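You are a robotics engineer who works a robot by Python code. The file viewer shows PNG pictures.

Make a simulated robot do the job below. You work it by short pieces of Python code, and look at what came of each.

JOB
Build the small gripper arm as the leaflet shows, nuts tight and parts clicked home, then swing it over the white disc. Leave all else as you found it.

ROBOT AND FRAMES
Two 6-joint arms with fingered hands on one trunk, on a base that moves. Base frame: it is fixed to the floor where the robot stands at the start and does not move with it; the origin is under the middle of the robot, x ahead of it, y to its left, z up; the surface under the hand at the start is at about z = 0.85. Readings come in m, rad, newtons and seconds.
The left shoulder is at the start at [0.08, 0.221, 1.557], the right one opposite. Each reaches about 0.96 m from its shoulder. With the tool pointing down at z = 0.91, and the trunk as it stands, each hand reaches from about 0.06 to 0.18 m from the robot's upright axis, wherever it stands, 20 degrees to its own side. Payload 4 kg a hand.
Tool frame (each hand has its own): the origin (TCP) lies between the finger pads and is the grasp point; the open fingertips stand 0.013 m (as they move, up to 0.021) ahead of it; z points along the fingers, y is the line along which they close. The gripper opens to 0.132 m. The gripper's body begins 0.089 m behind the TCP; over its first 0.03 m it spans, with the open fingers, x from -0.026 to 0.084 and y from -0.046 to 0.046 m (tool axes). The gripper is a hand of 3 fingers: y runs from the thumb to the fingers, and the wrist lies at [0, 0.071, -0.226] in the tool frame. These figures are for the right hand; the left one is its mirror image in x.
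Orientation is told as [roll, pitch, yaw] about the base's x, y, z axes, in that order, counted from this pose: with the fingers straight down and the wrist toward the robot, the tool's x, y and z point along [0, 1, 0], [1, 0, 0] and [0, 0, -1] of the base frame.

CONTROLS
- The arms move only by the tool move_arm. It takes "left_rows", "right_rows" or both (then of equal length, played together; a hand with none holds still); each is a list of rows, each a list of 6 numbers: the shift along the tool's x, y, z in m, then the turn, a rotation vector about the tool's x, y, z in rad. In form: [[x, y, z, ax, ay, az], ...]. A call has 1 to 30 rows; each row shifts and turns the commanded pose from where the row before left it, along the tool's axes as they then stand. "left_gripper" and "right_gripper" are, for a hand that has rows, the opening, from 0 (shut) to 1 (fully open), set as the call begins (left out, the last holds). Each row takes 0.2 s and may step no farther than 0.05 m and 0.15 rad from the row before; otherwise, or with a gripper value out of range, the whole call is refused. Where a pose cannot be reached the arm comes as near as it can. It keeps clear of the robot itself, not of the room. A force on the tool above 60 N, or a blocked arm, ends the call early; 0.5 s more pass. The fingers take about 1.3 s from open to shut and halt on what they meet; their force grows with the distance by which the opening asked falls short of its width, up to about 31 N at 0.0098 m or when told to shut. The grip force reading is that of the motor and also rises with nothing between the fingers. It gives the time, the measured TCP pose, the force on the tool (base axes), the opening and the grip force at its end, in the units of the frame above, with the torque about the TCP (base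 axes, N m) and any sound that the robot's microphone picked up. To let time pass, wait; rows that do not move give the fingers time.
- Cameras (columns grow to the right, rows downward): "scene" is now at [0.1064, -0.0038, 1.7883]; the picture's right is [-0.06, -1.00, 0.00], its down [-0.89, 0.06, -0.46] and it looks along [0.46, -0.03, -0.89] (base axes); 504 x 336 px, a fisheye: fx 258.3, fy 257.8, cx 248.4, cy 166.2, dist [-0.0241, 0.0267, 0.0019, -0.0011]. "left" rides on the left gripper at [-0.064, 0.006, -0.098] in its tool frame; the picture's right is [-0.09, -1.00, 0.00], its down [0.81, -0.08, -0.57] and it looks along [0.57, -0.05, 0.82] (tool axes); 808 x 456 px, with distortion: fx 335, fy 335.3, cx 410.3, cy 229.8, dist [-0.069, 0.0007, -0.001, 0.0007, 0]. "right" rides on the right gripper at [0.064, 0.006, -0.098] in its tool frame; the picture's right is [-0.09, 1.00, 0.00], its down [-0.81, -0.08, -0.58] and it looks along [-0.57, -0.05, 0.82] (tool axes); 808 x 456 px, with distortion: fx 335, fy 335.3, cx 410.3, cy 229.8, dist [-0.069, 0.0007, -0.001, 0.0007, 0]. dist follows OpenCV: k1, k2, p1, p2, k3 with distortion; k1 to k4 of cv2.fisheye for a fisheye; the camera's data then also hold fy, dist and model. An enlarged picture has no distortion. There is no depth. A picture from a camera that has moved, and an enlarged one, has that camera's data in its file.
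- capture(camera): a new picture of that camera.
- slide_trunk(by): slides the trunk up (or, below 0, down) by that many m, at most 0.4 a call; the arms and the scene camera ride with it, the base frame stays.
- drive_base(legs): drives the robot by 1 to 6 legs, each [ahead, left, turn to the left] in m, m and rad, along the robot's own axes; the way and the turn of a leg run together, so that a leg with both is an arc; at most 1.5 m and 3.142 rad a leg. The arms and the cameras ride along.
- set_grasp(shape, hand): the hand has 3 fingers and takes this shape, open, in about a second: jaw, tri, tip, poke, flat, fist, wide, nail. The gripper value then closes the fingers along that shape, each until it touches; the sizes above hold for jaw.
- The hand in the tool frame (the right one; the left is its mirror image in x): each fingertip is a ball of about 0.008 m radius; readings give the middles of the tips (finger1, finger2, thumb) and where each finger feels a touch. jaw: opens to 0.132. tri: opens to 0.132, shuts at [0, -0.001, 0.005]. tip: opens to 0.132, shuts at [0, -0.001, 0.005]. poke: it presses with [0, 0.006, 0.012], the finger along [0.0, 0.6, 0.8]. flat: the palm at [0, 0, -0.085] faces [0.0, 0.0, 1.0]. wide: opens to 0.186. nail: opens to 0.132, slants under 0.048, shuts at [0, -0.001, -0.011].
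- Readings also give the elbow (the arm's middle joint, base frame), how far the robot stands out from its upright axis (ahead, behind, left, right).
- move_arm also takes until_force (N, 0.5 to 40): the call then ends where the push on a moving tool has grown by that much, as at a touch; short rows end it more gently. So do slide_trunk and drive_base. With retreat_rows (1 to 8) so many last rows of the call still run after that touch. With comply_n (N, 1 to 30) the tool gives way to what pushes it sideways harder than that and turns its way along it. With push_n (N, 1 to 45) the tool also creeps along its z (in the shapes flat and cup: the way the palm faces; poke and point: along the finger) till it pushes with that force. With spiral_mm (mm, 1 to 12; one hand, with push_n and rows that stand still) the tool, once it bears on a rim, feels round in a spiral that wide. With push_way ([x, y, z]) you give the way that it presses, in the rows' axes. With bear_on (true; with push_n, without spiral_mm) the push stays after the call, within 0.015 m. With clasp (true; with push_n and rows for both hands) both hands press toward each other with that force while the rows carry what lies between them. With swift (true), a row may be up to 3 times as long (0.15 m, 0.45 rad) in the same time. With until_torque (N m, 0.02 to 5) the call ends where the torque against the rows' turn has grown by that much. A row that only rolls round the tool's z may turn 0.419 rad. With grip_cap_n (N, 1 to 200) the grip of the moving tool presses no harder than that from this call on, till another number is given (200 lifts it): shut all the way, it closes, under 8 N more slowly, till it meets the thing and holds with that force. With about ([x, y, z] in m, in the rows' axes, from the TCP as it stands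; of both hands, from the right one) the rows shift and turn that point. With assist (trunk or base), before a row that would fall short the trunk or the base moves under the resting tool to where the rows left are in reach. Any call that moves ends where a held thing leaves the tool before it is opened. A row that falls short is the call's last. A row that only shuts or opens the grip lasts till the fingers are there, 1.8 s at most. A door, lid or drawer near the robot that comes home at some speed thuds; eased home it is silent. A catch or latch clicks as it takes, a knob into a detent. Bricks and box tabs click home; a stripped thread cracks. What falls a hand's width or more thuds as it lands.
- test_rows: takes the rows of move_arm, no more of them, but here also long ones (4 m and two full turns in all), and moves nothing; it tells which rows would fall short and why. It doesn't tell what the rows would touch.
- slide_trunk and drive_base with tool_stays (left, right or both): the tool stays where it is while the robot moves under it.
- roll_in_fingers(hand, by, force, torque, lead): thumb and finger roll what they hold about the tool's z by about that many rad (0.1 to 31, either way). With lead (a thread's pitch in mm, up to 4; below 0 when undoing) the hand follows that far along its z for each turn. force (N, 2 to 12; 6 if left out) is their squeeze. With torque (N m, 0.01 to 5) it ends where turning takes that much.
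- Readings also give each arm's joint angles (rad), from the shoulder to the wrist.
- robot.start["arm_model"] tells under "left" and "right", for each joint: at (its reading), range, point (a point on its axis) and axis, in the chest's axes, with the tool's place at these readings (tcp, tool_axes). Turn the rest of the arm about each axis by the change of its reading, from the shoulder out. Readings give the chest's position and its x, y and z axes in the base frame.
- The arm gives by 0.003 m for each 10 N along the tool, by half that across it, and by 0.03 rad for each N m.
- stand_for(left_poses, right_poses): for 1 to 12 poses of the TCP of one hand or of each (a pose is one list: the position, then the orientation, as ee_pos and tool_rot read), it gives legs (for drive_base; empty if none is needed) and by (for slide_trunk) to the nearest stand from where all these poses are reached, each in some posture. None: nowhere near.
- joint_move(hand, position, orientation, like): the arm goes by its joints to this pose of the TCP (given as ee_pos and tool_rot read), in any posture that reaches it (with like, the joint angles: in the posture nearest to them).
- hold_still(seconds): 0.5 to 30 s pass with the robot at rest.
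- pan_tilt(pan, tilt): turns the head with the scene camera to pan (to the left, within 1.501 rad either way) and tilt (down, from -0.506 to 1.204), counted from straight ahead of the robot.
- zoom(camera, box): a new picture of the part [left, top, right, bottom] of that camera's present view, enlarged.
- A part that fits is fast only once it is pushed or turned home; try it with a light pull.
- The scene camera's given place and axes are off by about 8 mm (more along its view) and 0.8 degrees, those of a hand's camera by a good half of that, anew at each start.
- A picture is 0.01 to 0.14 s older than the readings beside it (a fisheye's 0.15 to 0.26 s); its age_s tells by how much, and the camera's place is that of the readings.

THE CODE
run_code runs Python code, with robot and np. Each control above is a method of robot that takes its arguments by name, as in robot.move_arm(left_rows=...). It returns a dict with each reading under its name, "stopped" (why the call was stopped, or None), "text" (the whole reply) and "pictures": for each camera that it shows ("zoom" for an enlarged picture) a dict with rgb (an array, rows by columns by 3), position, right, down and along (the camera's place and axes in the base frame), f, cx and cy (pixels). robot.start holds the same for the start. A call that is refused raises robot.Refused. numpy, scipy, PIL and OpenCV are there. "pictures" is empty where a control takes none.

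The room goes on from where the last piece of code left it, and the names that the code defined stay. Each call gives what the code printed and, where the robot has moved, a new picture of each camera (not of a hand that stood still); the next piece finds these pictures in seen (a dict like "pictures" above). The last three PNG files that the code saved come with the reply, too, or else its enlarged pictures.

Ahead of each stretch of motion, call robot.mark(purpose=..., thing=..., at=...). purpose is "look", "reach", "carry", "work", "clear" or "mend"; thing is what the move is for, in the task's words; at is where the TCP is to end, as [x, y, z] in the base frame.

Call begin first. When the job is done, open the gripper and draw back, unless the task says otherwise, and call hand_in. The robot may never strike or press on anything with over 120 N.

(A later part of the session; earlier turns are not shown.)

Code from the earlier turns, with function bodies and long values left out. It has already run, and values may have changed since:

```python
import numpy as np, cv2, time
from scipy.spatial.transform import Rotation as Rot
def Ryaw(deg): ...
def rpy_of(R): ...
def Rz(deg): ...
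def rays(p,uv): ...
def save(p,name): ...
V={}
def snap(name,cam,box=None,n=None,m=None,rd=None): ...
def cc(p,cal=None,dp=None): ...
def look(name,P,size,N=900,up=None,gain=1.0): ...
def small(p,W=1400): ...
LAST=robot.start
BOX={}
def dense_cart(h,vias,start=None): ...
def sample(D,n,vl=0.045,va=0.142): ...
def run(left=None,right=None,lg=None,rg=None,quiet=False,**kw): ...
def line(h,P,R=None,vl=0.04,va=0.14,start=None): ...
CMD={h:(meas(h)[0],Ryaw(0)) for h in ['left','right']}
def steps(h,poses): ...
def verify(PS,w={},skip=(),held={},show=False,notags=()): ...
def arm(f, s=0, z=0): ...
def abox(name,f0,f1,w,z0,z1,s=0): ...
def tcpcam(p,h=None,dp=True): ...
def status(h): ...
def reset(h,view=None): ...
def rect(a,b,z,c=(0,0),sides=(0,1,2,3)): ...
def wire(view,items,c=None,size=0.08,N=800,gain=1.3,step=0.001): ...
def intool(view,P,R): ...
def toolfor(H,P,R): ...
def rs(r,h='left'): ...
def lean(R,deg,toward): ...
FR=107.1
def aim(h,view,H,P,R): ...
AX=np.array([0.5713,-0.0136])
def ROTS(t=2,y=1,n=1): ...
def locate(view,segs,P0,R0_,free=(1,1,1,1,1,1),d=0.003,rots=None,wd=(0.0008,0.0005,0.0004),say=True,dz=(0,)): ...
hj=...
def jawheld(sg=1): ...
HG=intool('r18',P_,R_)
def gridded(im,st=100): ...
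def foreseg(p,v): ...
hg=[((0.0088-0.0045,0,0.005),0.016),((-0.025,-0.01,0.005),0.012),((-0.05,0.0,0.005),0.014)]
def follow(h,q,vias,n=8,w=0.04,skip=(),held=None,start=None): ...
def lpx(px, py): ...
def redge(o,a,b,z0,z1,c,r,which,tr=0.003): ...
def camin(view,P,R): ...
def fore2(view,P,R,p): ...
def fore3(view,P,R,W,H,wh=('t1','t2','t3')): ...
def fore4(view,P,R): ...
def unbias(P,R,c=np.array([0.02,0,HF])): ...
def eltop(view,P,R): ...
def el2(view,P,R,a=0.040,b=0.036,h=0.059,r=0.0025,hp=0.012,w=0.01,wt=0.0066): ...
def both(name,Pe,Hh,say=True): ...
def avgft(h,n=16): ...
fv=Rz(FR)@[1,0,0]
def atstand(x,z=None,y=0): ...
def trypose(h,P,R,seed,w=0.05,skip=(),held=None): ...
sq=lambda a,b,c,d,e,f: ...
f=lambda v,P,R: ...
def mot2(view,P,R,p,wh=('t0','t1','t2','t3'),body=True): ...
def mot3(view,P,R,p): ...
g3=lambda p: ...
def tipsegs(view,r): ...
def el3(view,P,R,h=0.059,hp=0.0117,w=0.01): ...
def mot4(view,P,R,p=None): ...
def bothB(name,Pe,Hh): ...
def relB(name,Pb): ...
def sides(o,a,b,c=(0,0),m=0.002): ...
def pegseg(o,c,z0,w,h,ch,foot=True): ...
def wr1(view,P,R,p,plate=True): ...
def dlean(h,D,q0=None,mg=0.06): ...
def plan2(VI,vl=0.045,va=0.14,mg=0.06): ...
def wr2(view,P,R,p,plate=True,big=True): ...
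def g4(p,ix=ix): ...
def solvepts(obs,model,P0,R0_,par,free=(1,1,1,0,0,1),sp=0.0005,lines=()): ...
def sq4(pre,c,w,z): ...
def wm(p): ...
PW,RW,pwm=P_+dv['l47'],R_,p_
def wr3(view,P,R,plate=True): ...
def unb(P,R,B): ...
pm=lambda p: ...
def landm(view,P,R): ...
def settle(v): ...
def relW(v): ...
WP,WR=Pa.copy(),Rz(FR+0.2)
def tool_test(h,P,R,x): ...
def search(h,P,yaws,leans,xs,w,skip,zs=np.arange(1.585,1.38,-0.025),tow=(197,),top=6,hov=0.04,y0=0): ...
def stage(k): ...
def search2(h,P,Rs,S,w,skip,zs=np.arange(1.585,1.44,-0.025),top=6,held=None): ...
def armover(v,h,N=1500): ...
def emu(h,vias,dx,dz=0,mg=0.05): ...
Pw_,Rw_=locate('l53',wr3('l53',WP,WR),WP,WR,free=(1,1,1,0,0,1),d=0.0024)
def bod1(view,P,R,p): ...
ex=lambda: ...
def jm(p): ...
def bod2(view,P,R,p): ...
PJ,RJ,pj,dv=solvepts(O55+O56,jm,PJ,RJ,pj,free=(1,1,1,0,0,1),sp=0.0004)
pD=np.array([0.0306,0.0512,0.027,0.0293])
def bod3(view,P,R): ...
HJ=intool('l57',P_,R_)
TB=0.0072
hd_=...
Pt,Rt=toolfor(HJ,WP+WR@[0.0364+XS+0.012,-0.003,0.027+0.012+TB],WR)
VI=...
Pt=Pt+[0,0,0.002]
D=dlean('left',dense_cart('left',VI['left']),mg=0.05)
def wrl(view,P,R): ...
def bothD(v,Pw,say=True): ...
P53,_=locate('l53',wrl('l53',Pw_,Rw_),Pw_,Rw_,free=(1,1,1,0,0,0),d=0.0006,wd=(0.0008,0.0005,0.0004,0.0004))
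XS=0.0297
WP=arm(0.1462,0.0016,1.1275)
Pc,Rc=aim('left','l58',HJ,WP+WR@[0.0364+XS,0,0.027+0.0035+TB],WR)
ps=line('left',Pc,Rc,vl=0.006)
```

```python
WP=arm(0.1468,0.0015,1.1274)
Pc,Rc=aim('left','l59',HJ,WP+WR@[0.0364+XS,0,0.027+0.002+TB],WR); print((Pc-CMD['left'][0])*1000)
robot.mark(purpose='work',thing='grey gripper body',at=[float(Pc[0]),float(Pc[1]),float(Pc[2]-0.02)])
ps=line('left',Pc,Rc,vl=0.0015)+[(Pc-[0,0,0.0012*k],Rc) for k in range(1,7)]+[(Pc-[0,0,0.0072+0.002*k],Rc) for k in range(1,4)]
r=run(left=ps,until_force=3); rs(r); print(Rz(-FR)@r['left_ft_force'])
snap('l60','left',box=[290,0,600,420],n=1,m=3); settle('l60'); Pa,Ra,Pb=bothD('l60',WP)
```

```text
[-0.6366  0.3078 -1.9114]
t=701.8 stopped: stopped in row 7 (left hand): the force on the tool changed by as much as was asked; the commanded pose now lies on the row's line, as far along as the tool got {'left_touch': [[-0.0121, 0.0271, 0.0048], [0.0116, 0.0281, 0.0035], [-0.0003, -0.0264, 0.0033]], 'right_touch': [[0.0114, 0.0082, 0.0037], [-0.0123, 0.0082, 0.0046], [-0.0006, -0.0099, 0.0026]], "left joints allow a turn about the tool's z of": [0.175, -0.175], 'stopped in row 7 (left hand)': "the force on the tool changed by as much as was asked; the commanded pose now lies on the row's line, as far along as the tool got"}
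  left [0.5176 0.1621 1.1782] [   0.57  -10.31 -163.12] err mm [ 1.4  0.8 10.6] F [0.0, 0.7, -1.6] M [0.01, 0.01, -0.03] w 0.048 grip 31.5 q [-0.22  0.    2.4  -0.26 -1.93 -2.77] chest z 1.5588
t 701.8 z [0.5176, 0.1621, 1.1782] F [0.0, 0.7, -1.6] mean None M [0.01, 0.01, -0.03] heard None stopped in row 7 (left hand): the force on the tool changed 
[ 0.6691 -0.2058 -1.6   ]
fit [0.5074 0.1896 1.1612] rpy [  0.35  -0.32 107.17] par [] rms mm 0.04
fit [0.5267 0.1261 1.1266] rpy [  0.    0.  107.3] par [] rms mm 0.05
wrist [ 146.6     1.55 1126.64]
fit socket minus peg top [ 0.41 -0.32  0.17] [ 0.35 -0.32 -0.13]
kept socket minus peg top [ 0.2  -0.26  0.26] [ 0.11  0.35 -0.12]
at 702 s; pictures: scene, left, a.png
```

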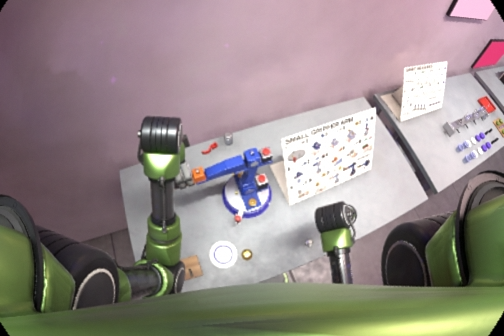

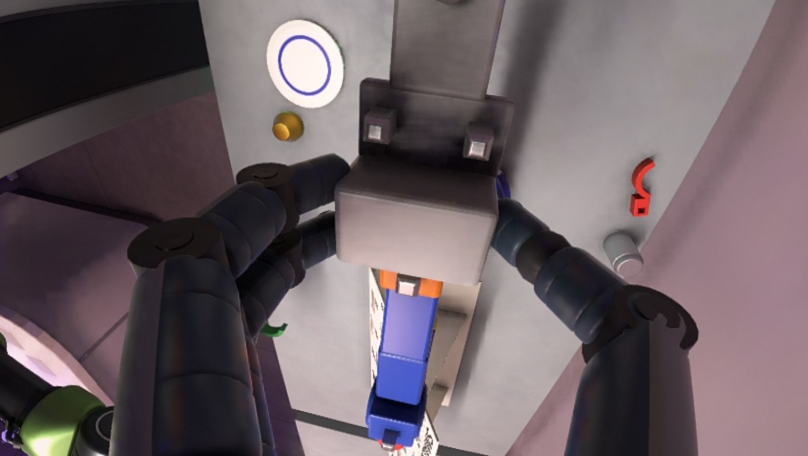

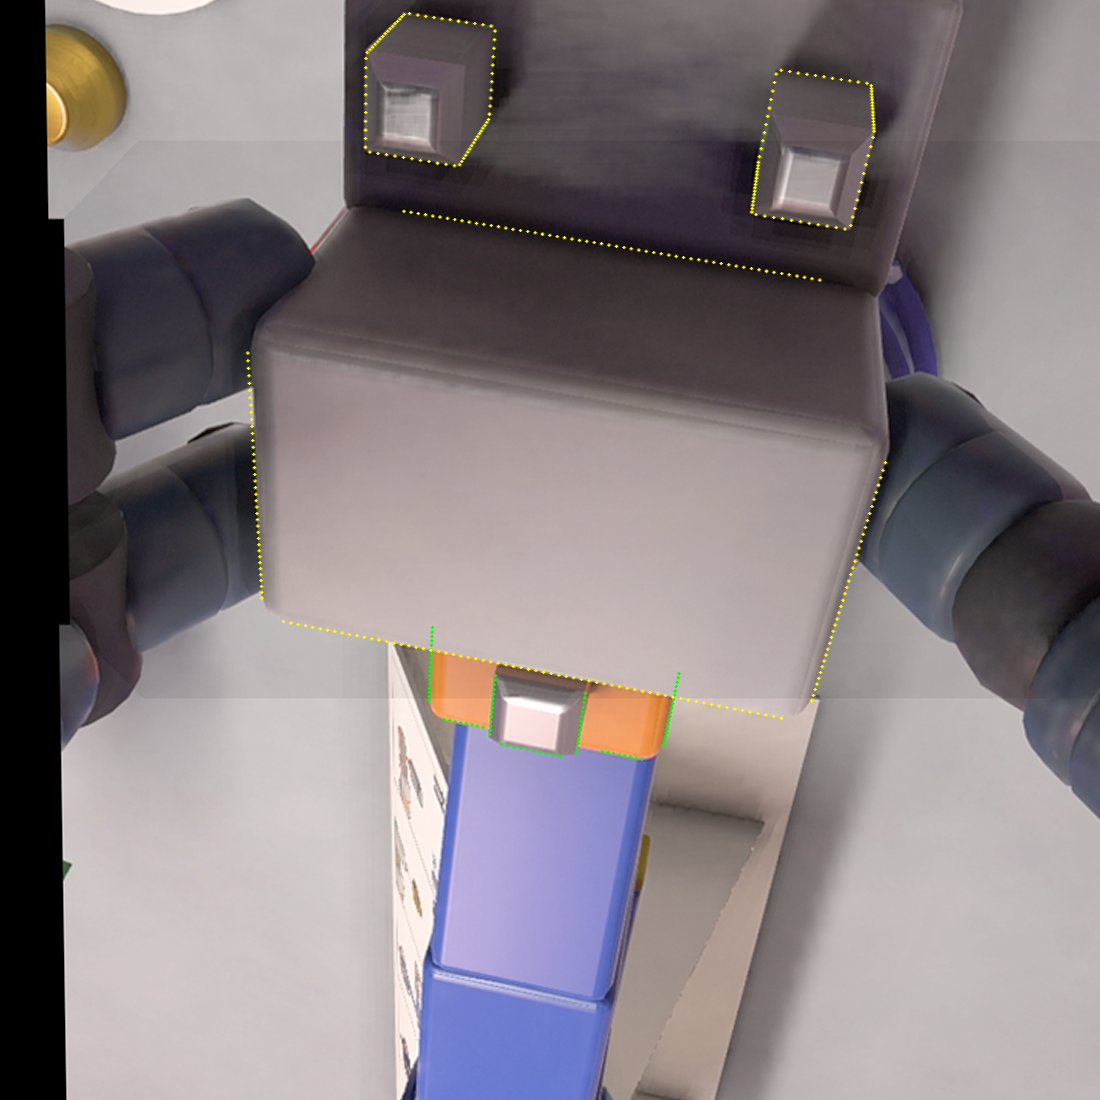

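```python
reset('left','l60'); Pc,Rc=CMD['left']
ps=[(Pc-[0,0,0.001*k],Rc) for k in range(1,4)]; ps+=[ps[-1]]*4
r=run(left=ps,until_force=7); rs(r); print(Rz(-FR)@r.get('left_mean force',r['left_ft_force']),Rz(-FR)@r['left_moment'])
snap('l61','left',box=[290,0,600,420],n=1,m=3); settle('l61'); Pa,Ra,Pb=bothD('l61',WP)
```

```text
t=703.3 stopped: None {'left_mean force': [-0.48, 0.97, -0.12], 'left_touch': [[-0.0123, 0.0258, 0.0044], [0.0116, 0.0255, 0.0031], [-0.0003, -0.0265, 0.0043]], 'right_mean force': [-0.23, 0.08, 0.0], 'right_touch': [[0.0112, 0.0083, 0.0046], [-0.0125, 0.0076, 0.0038], [-0.0001, -0.0099, 0.003]], "left joints allow a turn about the tool's z of": [0.175, -0.175]}
  left [0.5178 0.1627 1.175 ] [   0.57  -10.31 -163.12] err mm [0.3 0.6 0.3] F [-0.4, 0.0, -0.1] M [0.0, 0.0, 0.02] w 0.0479 grip 31.4 q [-0.22 -0.    2.4  -0.26 -1.92 -2.77] chest z 1.5588
t 703.3 z [0.5178, 0.1627, 1.175] F [-0.4, 0.0, -0.1] mean [-0.48, 0.97, -0.12] M [0.0, 0.0, 0.02] heard None 
[ 1.0683  0.1736 -0.12  ] [0.   0.   0.02]
fit [0.5076 0.1904 1.1583] rpy [  0.93  -0.01 107.22] par [] rms mm 0.05
fit [0.527  0.1258 1.1264] rpy [  0.    0.  107.3] par [] rms mm 0.05
wrist [ 146.26    1.4  1126.37]
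fit socket minus peg top [ 1.39 -0.61 -2.26] [ 0.93 -0.01 -0.08]
kept socket minus peg top [ 1.26 -0.17 -2.15] [ 0.1   0.3  -0.22]
at 703 s; pictures: scene, a.png
```

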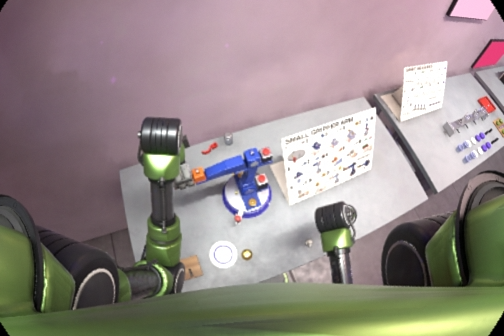

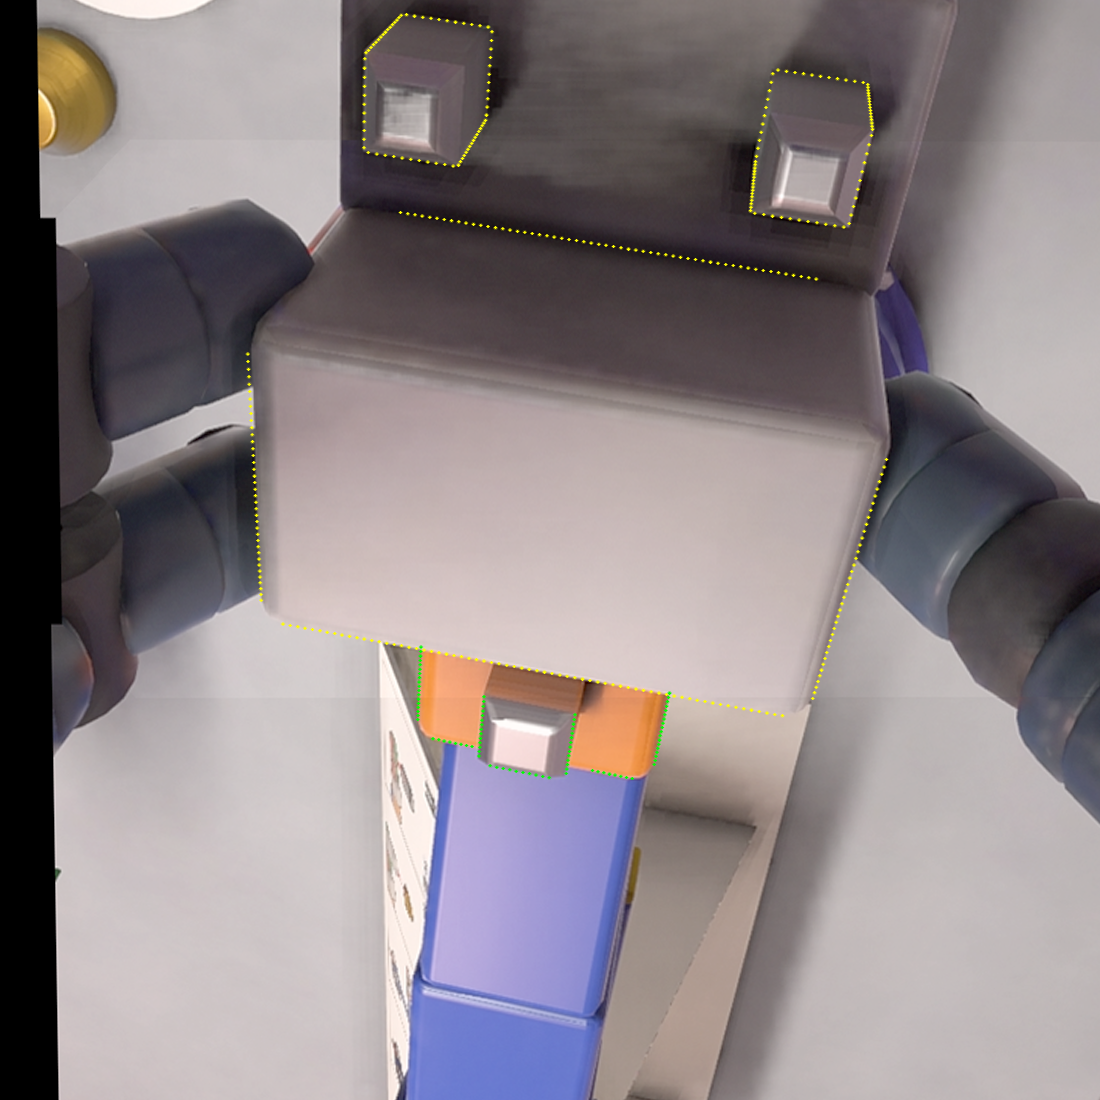

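```python
Pc,Rc=CMD['left']; Pn=Pc+fv*0.0005
ps=[(Pn-[0,0,0.0016*k],Rc) for k in range(1,9)]+[(Pn-[0,0,0.0128+0.0011*k],Rc) for k in range(1,10)]
r=run(left=ps,until_force=7); rs(r); print(Rz(-FR)@r['left_ft_force'],Rz(-FR)@r['left_moment'])
snap('l62','left',box=[290,0,600,420],n=1,m=3); settle('l62'); Pa,Ra,Pb=bothD('l62',WP)
```

```text
t=706.8 stopped: stopped in row 15 (left hand): the force on the tool changed by as much as was asked; the commanded pose now lies on the row's line, as far along as the tool got {'left_touch': [[-0.0121, 0.0263, 0.0037], [0.0127, 0.0259, 0.0042], [-0.0002, -0.027, 0.004]], 'right_touch': [[0.011, 0.0079, 0.0041], [-0.0121, 0.0075, 0.0043], [0.0003, -0.0098, 0.003]], "left joints allow a turn about the tool's z of": [0.175, -0.349], 'heard': 'snap', 'stopped in row 15 (left hand)': "the force on the tool changed by as much as was asked; the commanded pose now lies on the row's line, as far along as the tool got"}
  left [0.5174 0.1621 1.1608] [   0.34   -9.63 -163.06] err mm [ 0.  -0.4  8.8] F [-0.5, 0.2, 2.3] M [0.11, -0.15, 0.05] w 0.0479 grip 30.4 q [-0.23 -0.04  2.38 -0.26 -1.86 -2.75] chest z 1.5602
t 706.8 z [0.5174, 0.1621, 1.1608] F [-0.5, 0.2, 2.3] mean None M [0.11, -0.15, 0.05] heard snap stopped in row 15 (left hand): the force on the tool changed
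[0.3382 0.4191 2.3   ] [-0.1757 -0.061   0.05  ]
fit [0.5073 0.1904 1.1446] rpy [ -0.06  -1.02 107.39] par [] rms mm 0.06
fit [0.5273 0.1258 1.1268] rpy [  0.    0.  107.3] par [] rms mm 0.06
wrist [ 146.22    1.07 1126.81]
fit socket minus peg top [  1.58  -0.14 -16.91] [-0.06 -1.02  0.08]
kept socket minus peg top [  1.2    0.55 -16.96] [-0.45  0.2  -0.05]
at 707 s; pictures: scene, left, a.png
```

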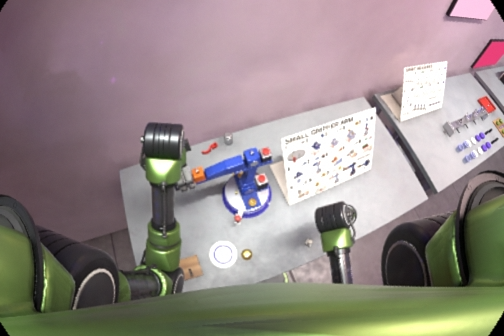

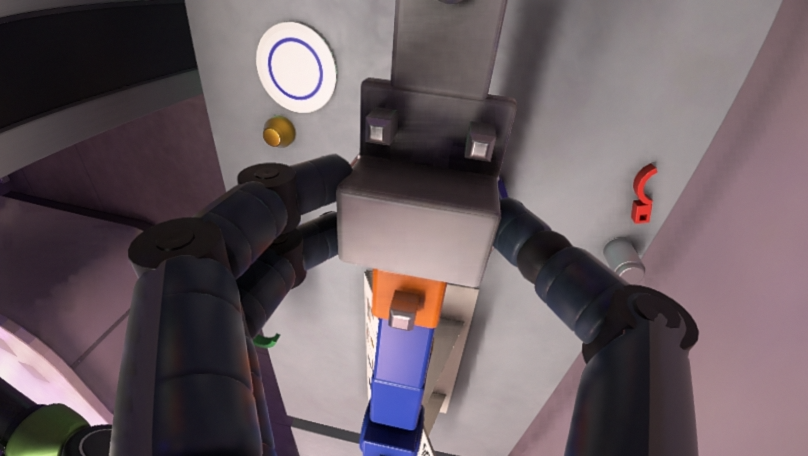

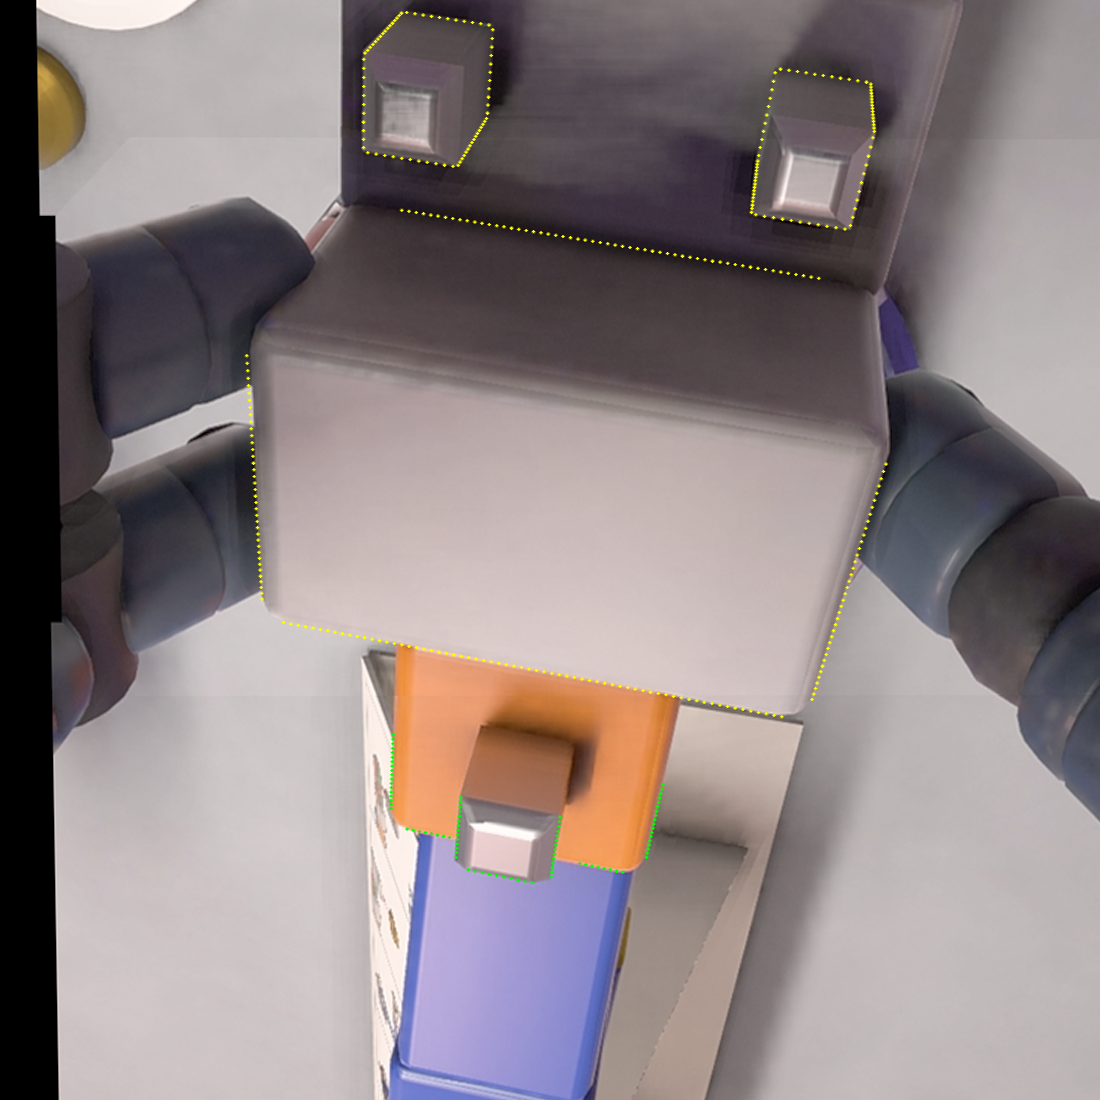

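```python
reset('left','l62'); Pc,Rc=CMD['left']
ps=[(Pc+[0,0,0.0011*k],Rc) for k in range(1,4)]; ps+=[ps[-1]]*3
r=run(left=ps); rs(r)
BP,BR=Pa.copy(),Rz(FR+0.25); print((Rz(-FR)@(BP-np.r_[AX,0])*1000).round(2))
snap('r24','right',box=[300,130,560,340],n=1,m=1); settle('r24')
Pt_,Rt_=tcpcam('r24'); Ph,Rh=Pt_+Rt_@HG[0],Rt_@HG[1]; print(HG[0],Rot.from_matrix(HG[1]@np.diag([-1,1,-1])).as_rotvec(degrees=True),hj)
q=wire('r24',[(jawheld(),Ph,Rh)],size=0.09,N=1200,gain=1.6); save(gridded(q['rgb']),'a.png')
```

```text
t=708.0 stopped: None {'left_mean force': [-0.47, -0.6, -3.36], 'left_touch': [[-0.0122, 0.026, 0.0041], [0.0125, 0.0259, 0.0046], [0.0, -0.0264, 0.0052]], 'right_mean force': [-0.05, 0.15, 0.25], 'right_touch': [[0.0113, 0.0082, 0.0043], [-0.0116, 0.0085, 0.005], [0.0002, -0.0105, 0.0029]], "left joints allow a turn about the tool's z of": [0.175, -0.349]}
  left [0.5162 0.162  1.1614] [   0.46  -10.14 -162.95] err mm [-0.6 -0.4 -2.6] F [0.4, -0.6, -4.0] M [0.16, -0.23, 0.04] w 0.0479 grip 30.9 q [-0.22 -0.04  2.38 -0.26 -1.87 -2.75] chest z 1.5596
t 708.0 z [0.5162, 0.162, 1.1614] F [0.4, -0.6, -4.0] mean [-0.47, -0.6, -3.36] M [0.16, -0.23, 0.04] heard None 
[ 213.77    1.22 1144.62]
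[ 0.0088  0.     -0.0028] [ 5.8879  0.4198 -1.8501] [0.0159]
at 708 s; pictures: scene, a.png
```

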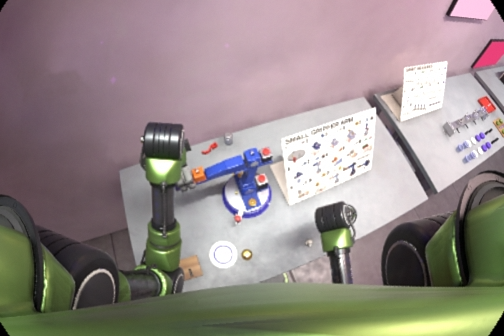

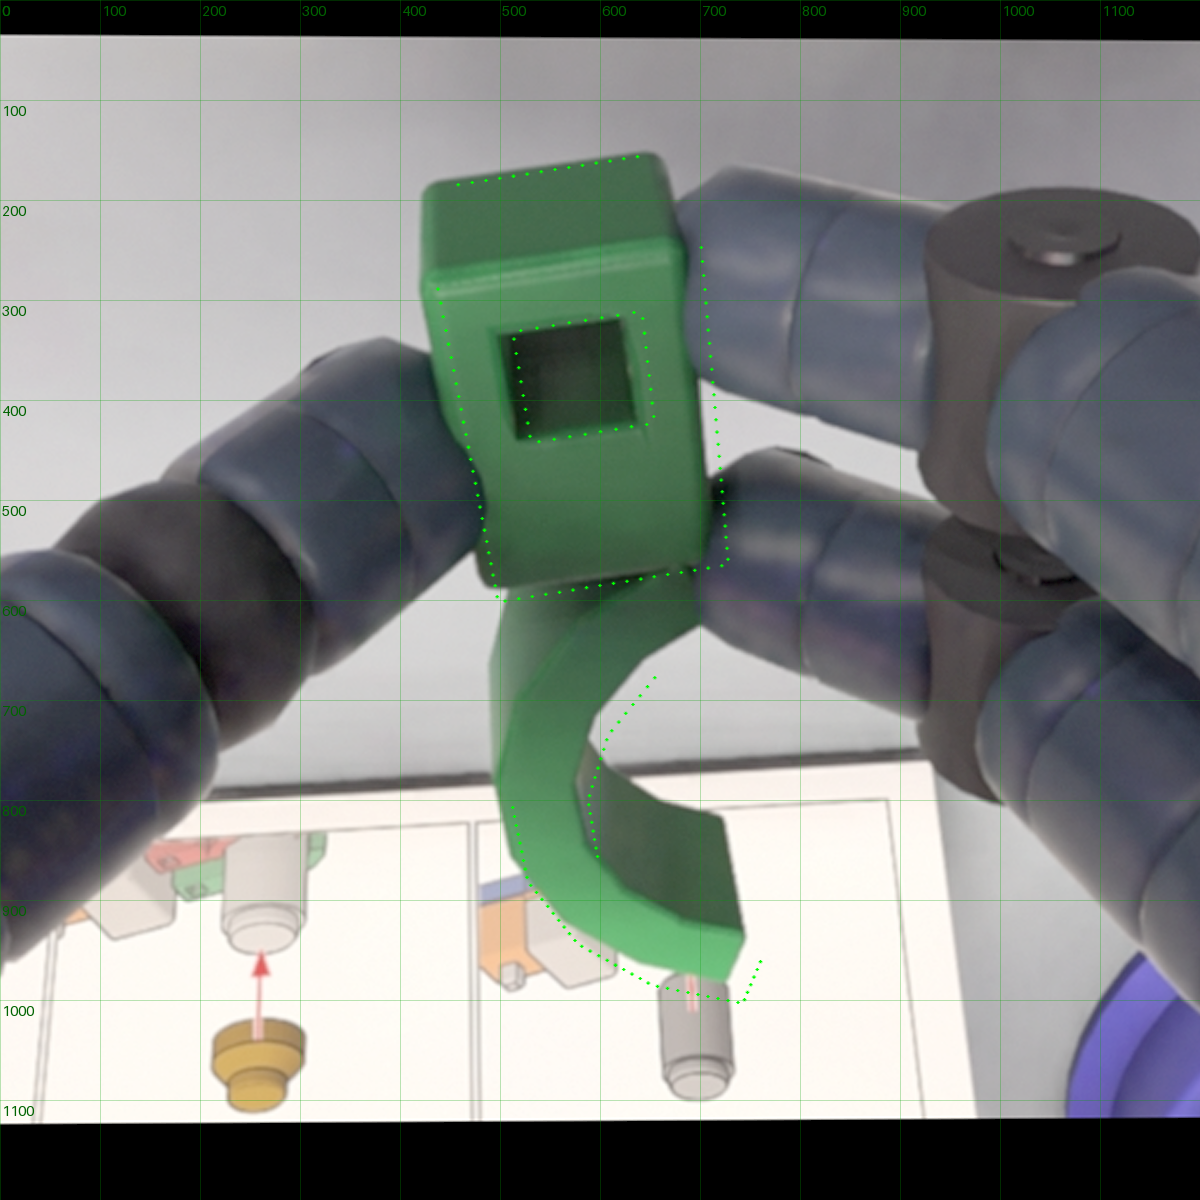

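```python
Pg_,Rg_=locate('r24',jawheld(),Ph,Rh@Rot.from_euler('xy',[3,2],degrees=True).as_matrix(),d=0.0018,rots=ROTS(3,1.5),dz=(-0.001,0,0.001))
HG=intool('r24',Pg_,Rg_); print(HG[0],Rot.from_matrix(HG[1]@np.diag([-1,1,-1])).as_rotvec(degrees=True))
q2=wire('r24',[(jawheld(),Pg_,Rg_)],size=0.07,N=900,gain=1.6); save(q2,'a.png')
def onx(q,uv,view,x):
    Pt_,Rt_=tcpcam(view);o=Rt_.T@(q['position']-Pt_);d=Rt_.T@rays(q,uv)[0];return o+d*(x-o[0])/d[0]
print('finger1 knuckle',onx(q,(1062,240),'r24',0.0235),'finger2',onx(q,(1040,560),'r24',-0.0005),'thumb',onx(q,(180,610),'r24',0.0))
p=robot.capture(camera='right')['pictures']['right']; p['cam']='right'; p['name']=None; V['tmp']=p; pc=cc('tmp')
print([onx(pc,uv,'tmp',x) for uv,x in (((511,166),0.0235),((602,221),0.0235),((228,285),0.012))],LAST['right_fingertips'])
```

```text
fit [ 0.3741 -0.2851  0.9931] rpy [-2.9   2.71 21.55] par [] rms mm 0.06
[ 0.0085 -0.0011 -0.0025] [ 2.8833  2.8846 -1.7045]
finger1 knuckle [ 0.0235  0.027  -0.0184] finger2 [-0.0005  0.0285 -0.0146] thumb [ 0.     -0.0275 -0.0137]
[array([ 0.0235,  0.0277, -0.0182]), array([ 0.0235,  0.0391, -0.0463]), array([ 0.012 , -0.0438, -0.0451])] [[0.0125, 0.0128, 0.0033], [-0.0119, 0.0129, 0.004], [-0.0003, -0.0152, 0.0036]]
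at 708 s; pictures: a.png
```

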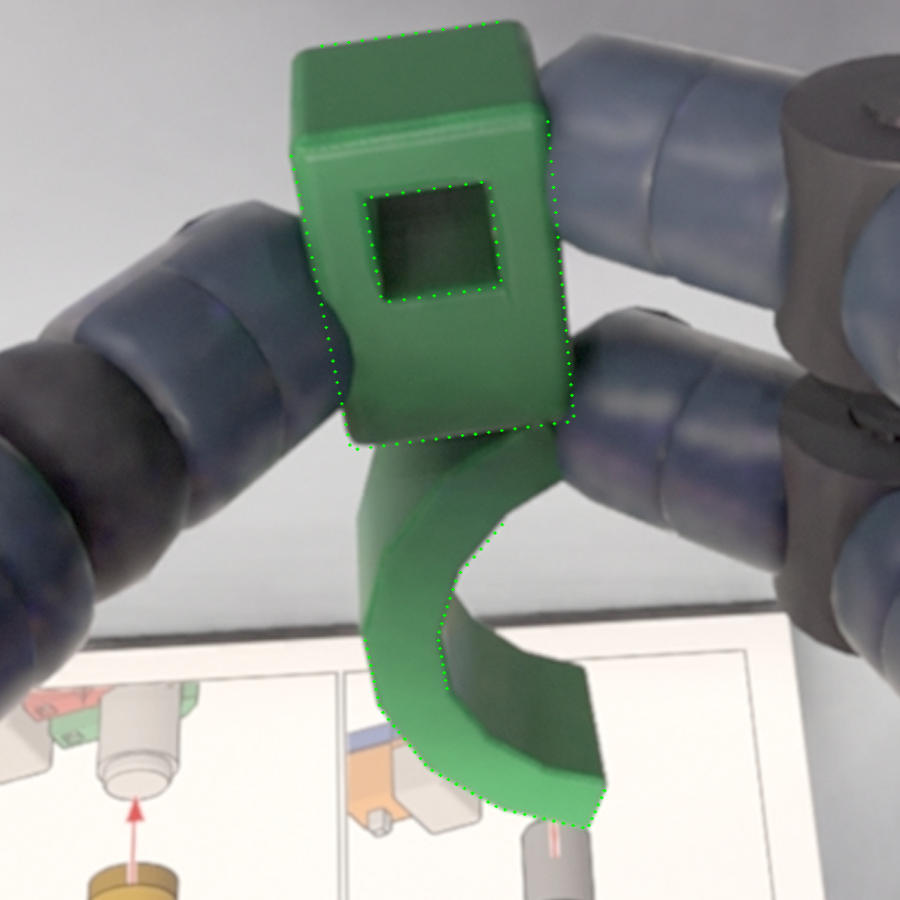

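```python
stage(7); BOX.pop('body',None); del BOX['m_body3']; abox('m_body3',0.232,0.28,0.03,1.135,1.156)
Pc,Rc=CMD['left']; P0_=Pc-[0,0,0.0022]
upL=line('left',P0_+[0.006,0.002,0.045],Rc,vl=0.025,start=(P0_,Rc))
keep=CMD['left']; CMD['left']=upL[-1]
Pt,Rt=toolfor(HG,BP+BR@[0.016,-0.016,0.0138+0.016+0.016],BR); print(Pt,np.degrees(rpy_of(Rt)))
VI={'left':[([0.56,0.25,1.22],Ryaw(-150)),([0.60,0.40,1.17],Ryaw(-130))],
    'right':[([0.39,-0.2,1.06],Ryaw(125)),([0.41,-0.03,1.17],Ryaw(160)),([0.45,0.14,1.22],Ryaw(190)),(Pt,Rt)]}
PS=plan2(VI); verify(PS,w={'left':0.068,'right':0.016},held={'right':hg},skip=('table',),show=True); CMD['left']=keep
```

```text
[0.5143 0.2184 1.1884] [  -2.8437   -2.9246 -164.2826]
0 [0.5243 0.1673 1.2077] [   0.   -9. -163.] [-0.2   0.08  2.42 -0.27 -2.01 -2.81] True -0.0 (0.0296, 'm_body', 'tip')
1 [0.5285 0.176  1.2104] [   0.   -8. -161.] [-0.18  0.08  2.43 -0.29 -1.99 -2.81] True 0.01 (0.0363, 'm_body', 'tip')
2 [0.5352 0.1899 1.2138] [   0.   -6. -159.] [-0.16  0.08  2.44 -0.31 -1.97 -2.82] True 0.04 (0.038, 'm_body', 'tip')
3 [0.5422 0.2052 1.2167] [   0.   -3. -157.] [-0.12  0.08  2.44 -0.33 -1.94 -2.82] True 0.07 (0.0393, 'm_body', 'tip')
4 [0.5493 0.2217 1.2187] [   0.   -2. -154.] [-0.09  0.08  2.44 -0.34 -1.91 -2.82] True 0.1 (0.0416, 'm_body', 'tip')
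5 [0.556  0.2386 1.2198] [   0.   -0. -152.] [-0.05  0.08  2.43 -0.35 -1.88 -2.82] True 0.12 (0.0464, 'm_body', 'tip')
6 [0.562  0.2558 1.2199] [   0.    0. -149.] [-0.    0.1   2.41 -0.35 -1.87 -2.82] True 0.13 (0.0478, 'm_body2', 'tip')
7 [0.5676 0.273  1.2187] [   0.    0. -147.] [ 0.05  0.11  2.39 -0.35 -1.86 -2.82] True 0.14 (0.0523, 'm_body2', 'tip')
8 [0.5731 0.2902 1.2162] [   0.    0. -144.] [ 0.09  0.12  2.36 -0.34 -1.85 -2.82] True 0.16 (0.0565, 'm_body3', 'tip')
9 [0.5782 0.3073 1.2123] [   0.    0. -142.] [ 0.13  0.13  2.33 -0.34 -1.83 -2.81] True 0.18 (0.0618, 'm_body3', 'tip')
10 [0.583  0.3241 1.2072] [   0.    0. -140.] [ 0.17  0.14  2.3  -0.34 -1.81 -2.8 ] True 0.2 (0.0695, 'm_body3', 'tip')
11 [0.5874 0.3406 1.2011] [   0.    0. -138.] [ 0.21  0.15  2.27 -0.34 -1.78 -2.79] True 0.21 (0.0779, 'm_body3', 'tip')
12 [0.5914 0.3569 1.1939] [   0.    0. -135.] [ 0.25  0.15  2.23 -0.34 -1.75 -2.78] True 0.22 (0.0878, 'm_body3', 'tip')
13 [0.5949 0.3729 1.1859] [   0.    0. -133.] [ 0.28  0.16  2.2  -0.34 -1.72 -2.77] True 0.23 (0.099, 'm_body3', 'tip')
14 [0.5979 0.3877 1.1775] [   0.    0. -132.] [ 0.31  0.16  2.16 -0.34 -1.69 -2.76] True 0.24 (0.1057, 'm_body3', 'fore')
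15 [0.5995 0.3969 1.1719] [   0.    0. -130.] [ 0.33  0.17  2.14 -0.34 -1.67 -2.75] True 0.25 (0.1046, 'm_body3', 'fore')
16 [0.6  0.4  1.17] [   0.    0. -130.] [ 0.34  0.17  2.13 -0.34 -1.67 -2.75] True 0.25 (0.1043, 'm_body3', 'fore')
left 17 rows; joint margin -0.00, largest joint step 0.14 bad [0] clearance (0.0296, 'm_body', 'tip', 0) end q [ 0.34  0.17  2.13 -0.34 -1.67 -2.75]
0 [ 0.3824 -0.2759  0.9956] [ -0.   0. 111.] [-0.07 -0.61  2.26 -0.67 -1.45 -1.85] True 0.3 (0.0966, 'white', 'held')
1 [ 0.3841 -0.2573  1.0125] [ -0.   0. 114.] [-0.18 -0.61  2.31 -0.67 -1.52 -1.84] True 0.26 (0.1092, 'white', 'held')
2 [ 0.3872 -0.2271  1.0385] [ -0.   0. 120.] [-0.34 -0.59  2.38 -0.69 -1.63 -1.85] True 0.19 (0.1327, 'white', 'held')
3 [ 0.3906 -0.1942  1.0644] [  0.   0. 126.] [-0.5  -0.54  2.43 -0.7  -1.73 -1.87] True 0.14 (0.1545, 'm_elp', 'held')
4 [ 0.3941 -0.1608  1.0896] [  0.   0. 133.] [-0.64 -0.48  2.47 -0.72 -1.83 -1.93] True 0.09 (0.1351, 'm_el', 'held')
5 [ 0.3976 -0.1269  1.1143] [  0.   0. 140.] [-0.76 -0.4   2.5  -0.74 -1.9  -2.01] True 0.07 (0.1204, 'm_el', 'held')
6 [ 0.4015 -0.0927  1.1371] [ -1.   0. 147.] [-0.86 -0.31  2.51 -0.76 -1.95 -2.09] True 0.05 (0.1103, 'm_el', 'held')
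7 [ 0.4058 -0.0587  1.1566] [ -2.   2. 154.] [-0.95 -0.24  2.52 -0.78 -1.95 -2.15] True 0.05 (0.1059, 'm_el', 'held')
8 [ 0.4114 -0.021   1.1737] [ -3.   3. 162.] [-1.02 -0.15  2.49 -0.78 -1.95 -2.24] True 0.06 (0.0974, 'm_fore', 'held')
9 [0.4177 0.0166 1.1888] [ -2.   3. 169.] [-1.05 -0.04  2.44 -0.75 -1.95 -2.34] True 0.06 (0.0891, 'm_wr', 'held')
10 [0.425  0.0542 1.2024] [ -1.   2. 177.] [-1.07  0.07  2.37 -0.7  -1.95 -2.43] True 0.06 (0.0706, 'm_body', 'held')
11 [0.4344 0.0933 1.2137] [  -0.    1. -176.] [-1.08  0.18  2.27 -0.63 -1.95 -2.52] True 0.06 (0.0603, 'm_body', 'held')
12 [0.4472 0.1328 1.2198] [   0.    0. -171.] [-1.08  0.27  2.16 -0.57 -1.91 -2.56] True 0.1 (0.0486, 'm_body', 'held')
13 [0.4671 0.1692 1.2154] [  -0.   -1. -167.] [-1.07  0.35  2.03 -0.51 -1.84 -2.57] True 0.17 (0.0323, 'm_body', 'held')
14 [0.492  0.1975 1.2025] [  -2.   -2. -165.] [-1.03  0.4   1.9  -0.43 -1.75 -2.56] True 0.25 (0.021, 'm_body', 'held')
15 [0.5087 0.2133 1.1921] [  -3.   -3. -164.] [-1.01  0.44  1.81 -0.39 -1.7  -2.55] True 0.31 (0.011, 'm_body2', 'held')
16 [0.5143 0.2184 1.1884] [  -3.   -3. -164.] [-1.    0.45  1.78 -0.38 -1.68 -2.55] True 0.33 (0.0073, 'm_body2', 'held')
right 17 rows; joint margin 0.05, largest joint step 0.16 bad [] clearance (0.0073, 'm_body2', 'held', 16) end q [-1.    0.45  1.78 -0.38 -1.68 -2.55]
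arm to arm 0.0409 [(np.float64(0.0182), np.float64(0.0566)), (np.float64(0.042), np.float64(0.1307))]
every row is in reach
at 708 s; pictures: scene
```

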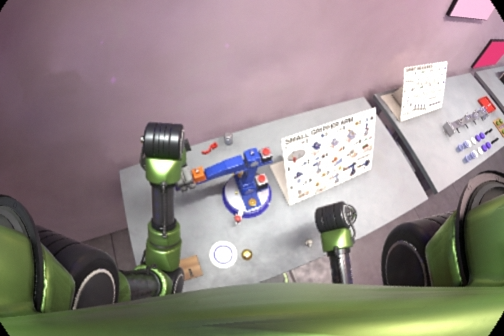

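```python
CMD['left']=(P0_,Rc)
PS=plan2({'left':[(P0_+[0.002,0.001,0.04],lean(Ryaw(197),5,17)),([0.555,0.25,1.215],Ryaw(-148)),([0.60,0.45,1.12],Ryaw(-122))]},vl=0.035,mg=0.03)
verify(PS,w={'left':0.068},skip=('table',)); CMD['left']=keep
robot.mark(purpose='clear',thing='grey gripper body',at=[0.60,0.45,1.12])
r=run(left=[(P0_,Rc)]*3+PS['left'],lg=0.068/0.132)
PS=plan2({'right':VI['right']}); verify(PS,held={'right':hg},skip=('table',))
robot.mark(purpose='carry',thing='green jaw',at=[float(v) for v in toolfor(HG,BP+BR@[0,-0.016,0.016],BR)[0]])
if not r['stopped']:
    r=run(**PS)
    snap('r25','right',box=[270,0,560,380],n=1,m=3); settle('r25'); save(small(V['r25'],1000),'a.png'); status('right')
```

```text
left 14 rows; joint margin 0.09, largest joint step 0.08 bad [] clearance (0.0074, 'm_body', 'tip', 0) end q [ 0.43  0.15  1.98 -0.36 -1.52 -2.66]
arm to arm 0.3058 [(np.float64(0.032), np.float64(0.0962))]
every row is in reach
t=712.5 stopped: None {'right_touch': [[0.0108, 0.0074, 0.0038], [-0.0123, 0.0077, 0.0035], [-0.0005, -0.0106, 0.0038]], "left joints allow a turn about the tool's z of": [0.349, -0.873]}
  left [0.6    0.4486 1.1159] [  -0.57   -0.8  -121.93] err mm [ 0.  -1.4 -4.1] F [-0.1, 1.0, -0.7] M [-0.02, 0.01, -0.01] w 0.0674 grip 0.0 q [ 0.44  0.15  1.98 -0.36 -1.54 -2.66] chest z 1.5592
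right 17 rows; joint margin 0.05, largest joint step 0.16 bad [] clearance (0.0073, 'm_body2', 'held', 16) end q [-1.    0.45  1.78 -0.38 -1.68 -2.55]
arm to arm 0.0651 [(np.float64(0.042), np.float64(0.1307))]
every row is in reach

t=717.1 stopped: None {'right_touch': [[0.011, 0.0074, 0.0035], [-0.0109, 0.0075, 0.0043], [0.0005, -0.0104, 0.003]], "right joints allow a turn about the tool's z of": [0.698, -0.524]}
  right [0.5156 0.22   1.1872] [  -2.86   -3.09 -164.38] err mm [ 1.3  1.6 -1.2] F [0.4, -0.3, 0.3] M [-0.01, 0.02, 0.0] w 0.0156 grip 30.9 q [-1.01  0.44  1.79 -0.39 -1.69 -2.54] chest z 1.5603
right cam tcp [0.5155 0.22   1.1883] [  -2.82   -2.94 -164.19] | read [0.5156 0.22   1.1872] [  -2.86   -3.09 -164.38] | cmd [0.5143 0.2184 1.1884] [  -2.85   -2.92 -164.28] | cam-cmd [ 1.2  1.7 -0.1] read-cmd [ 1.3  1.6 -1.2]
at 717 s; pictures: scene, right, left, a.png
```

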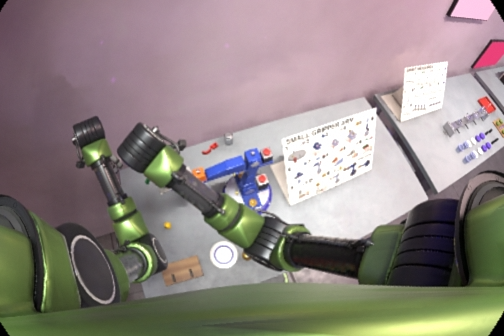

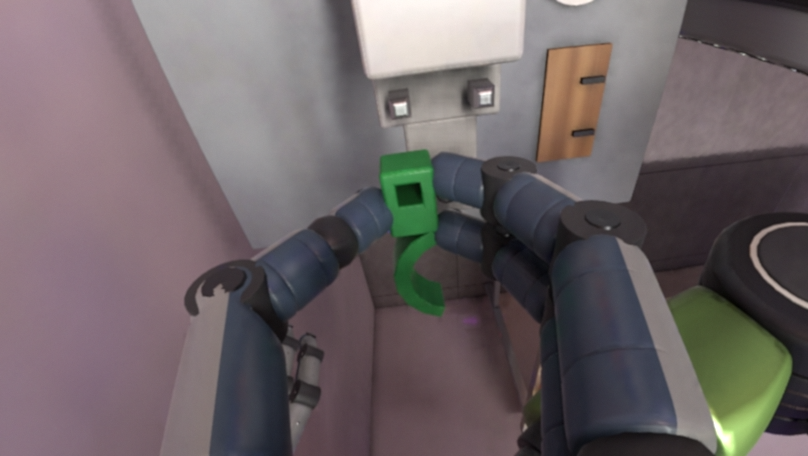

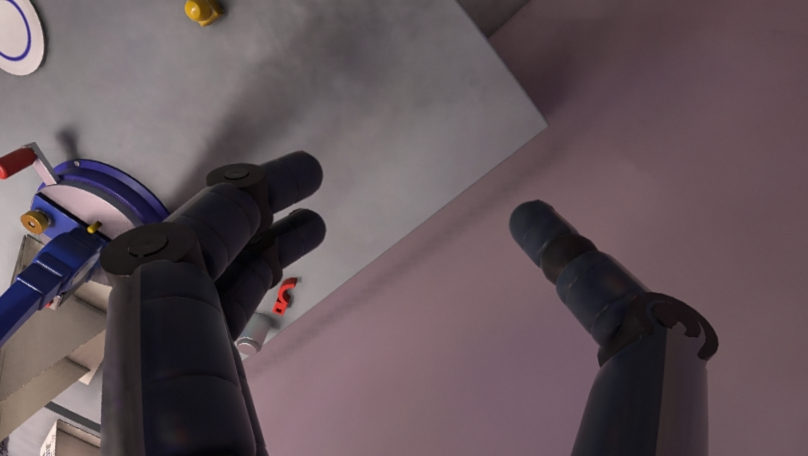

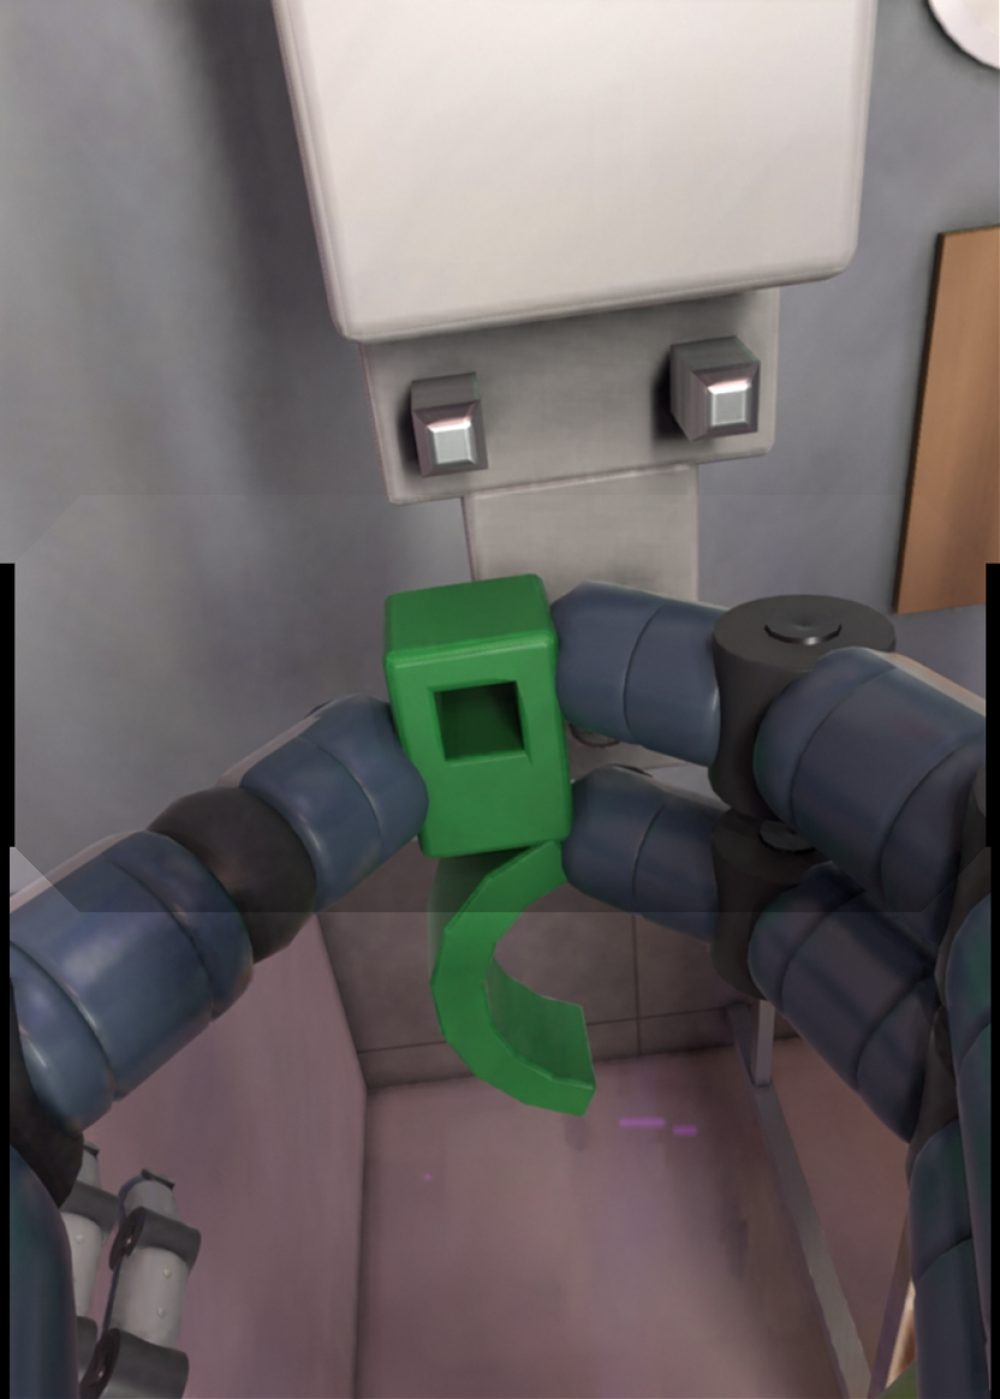

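```python
import glob
    
print(pD,pj,hj)
save(small(V['r25']),'a.png')
q=look('r25',BP+[0,0,0.015],0.11,1000,gain=1.3);save(q['rgb'],'b.png')
```

```text
[0.0306 0.0512 0.027  0.0293] [0.016  0.0118 0.0079] [0.0159]
at 717 s; pictures: a.png, b.png
```

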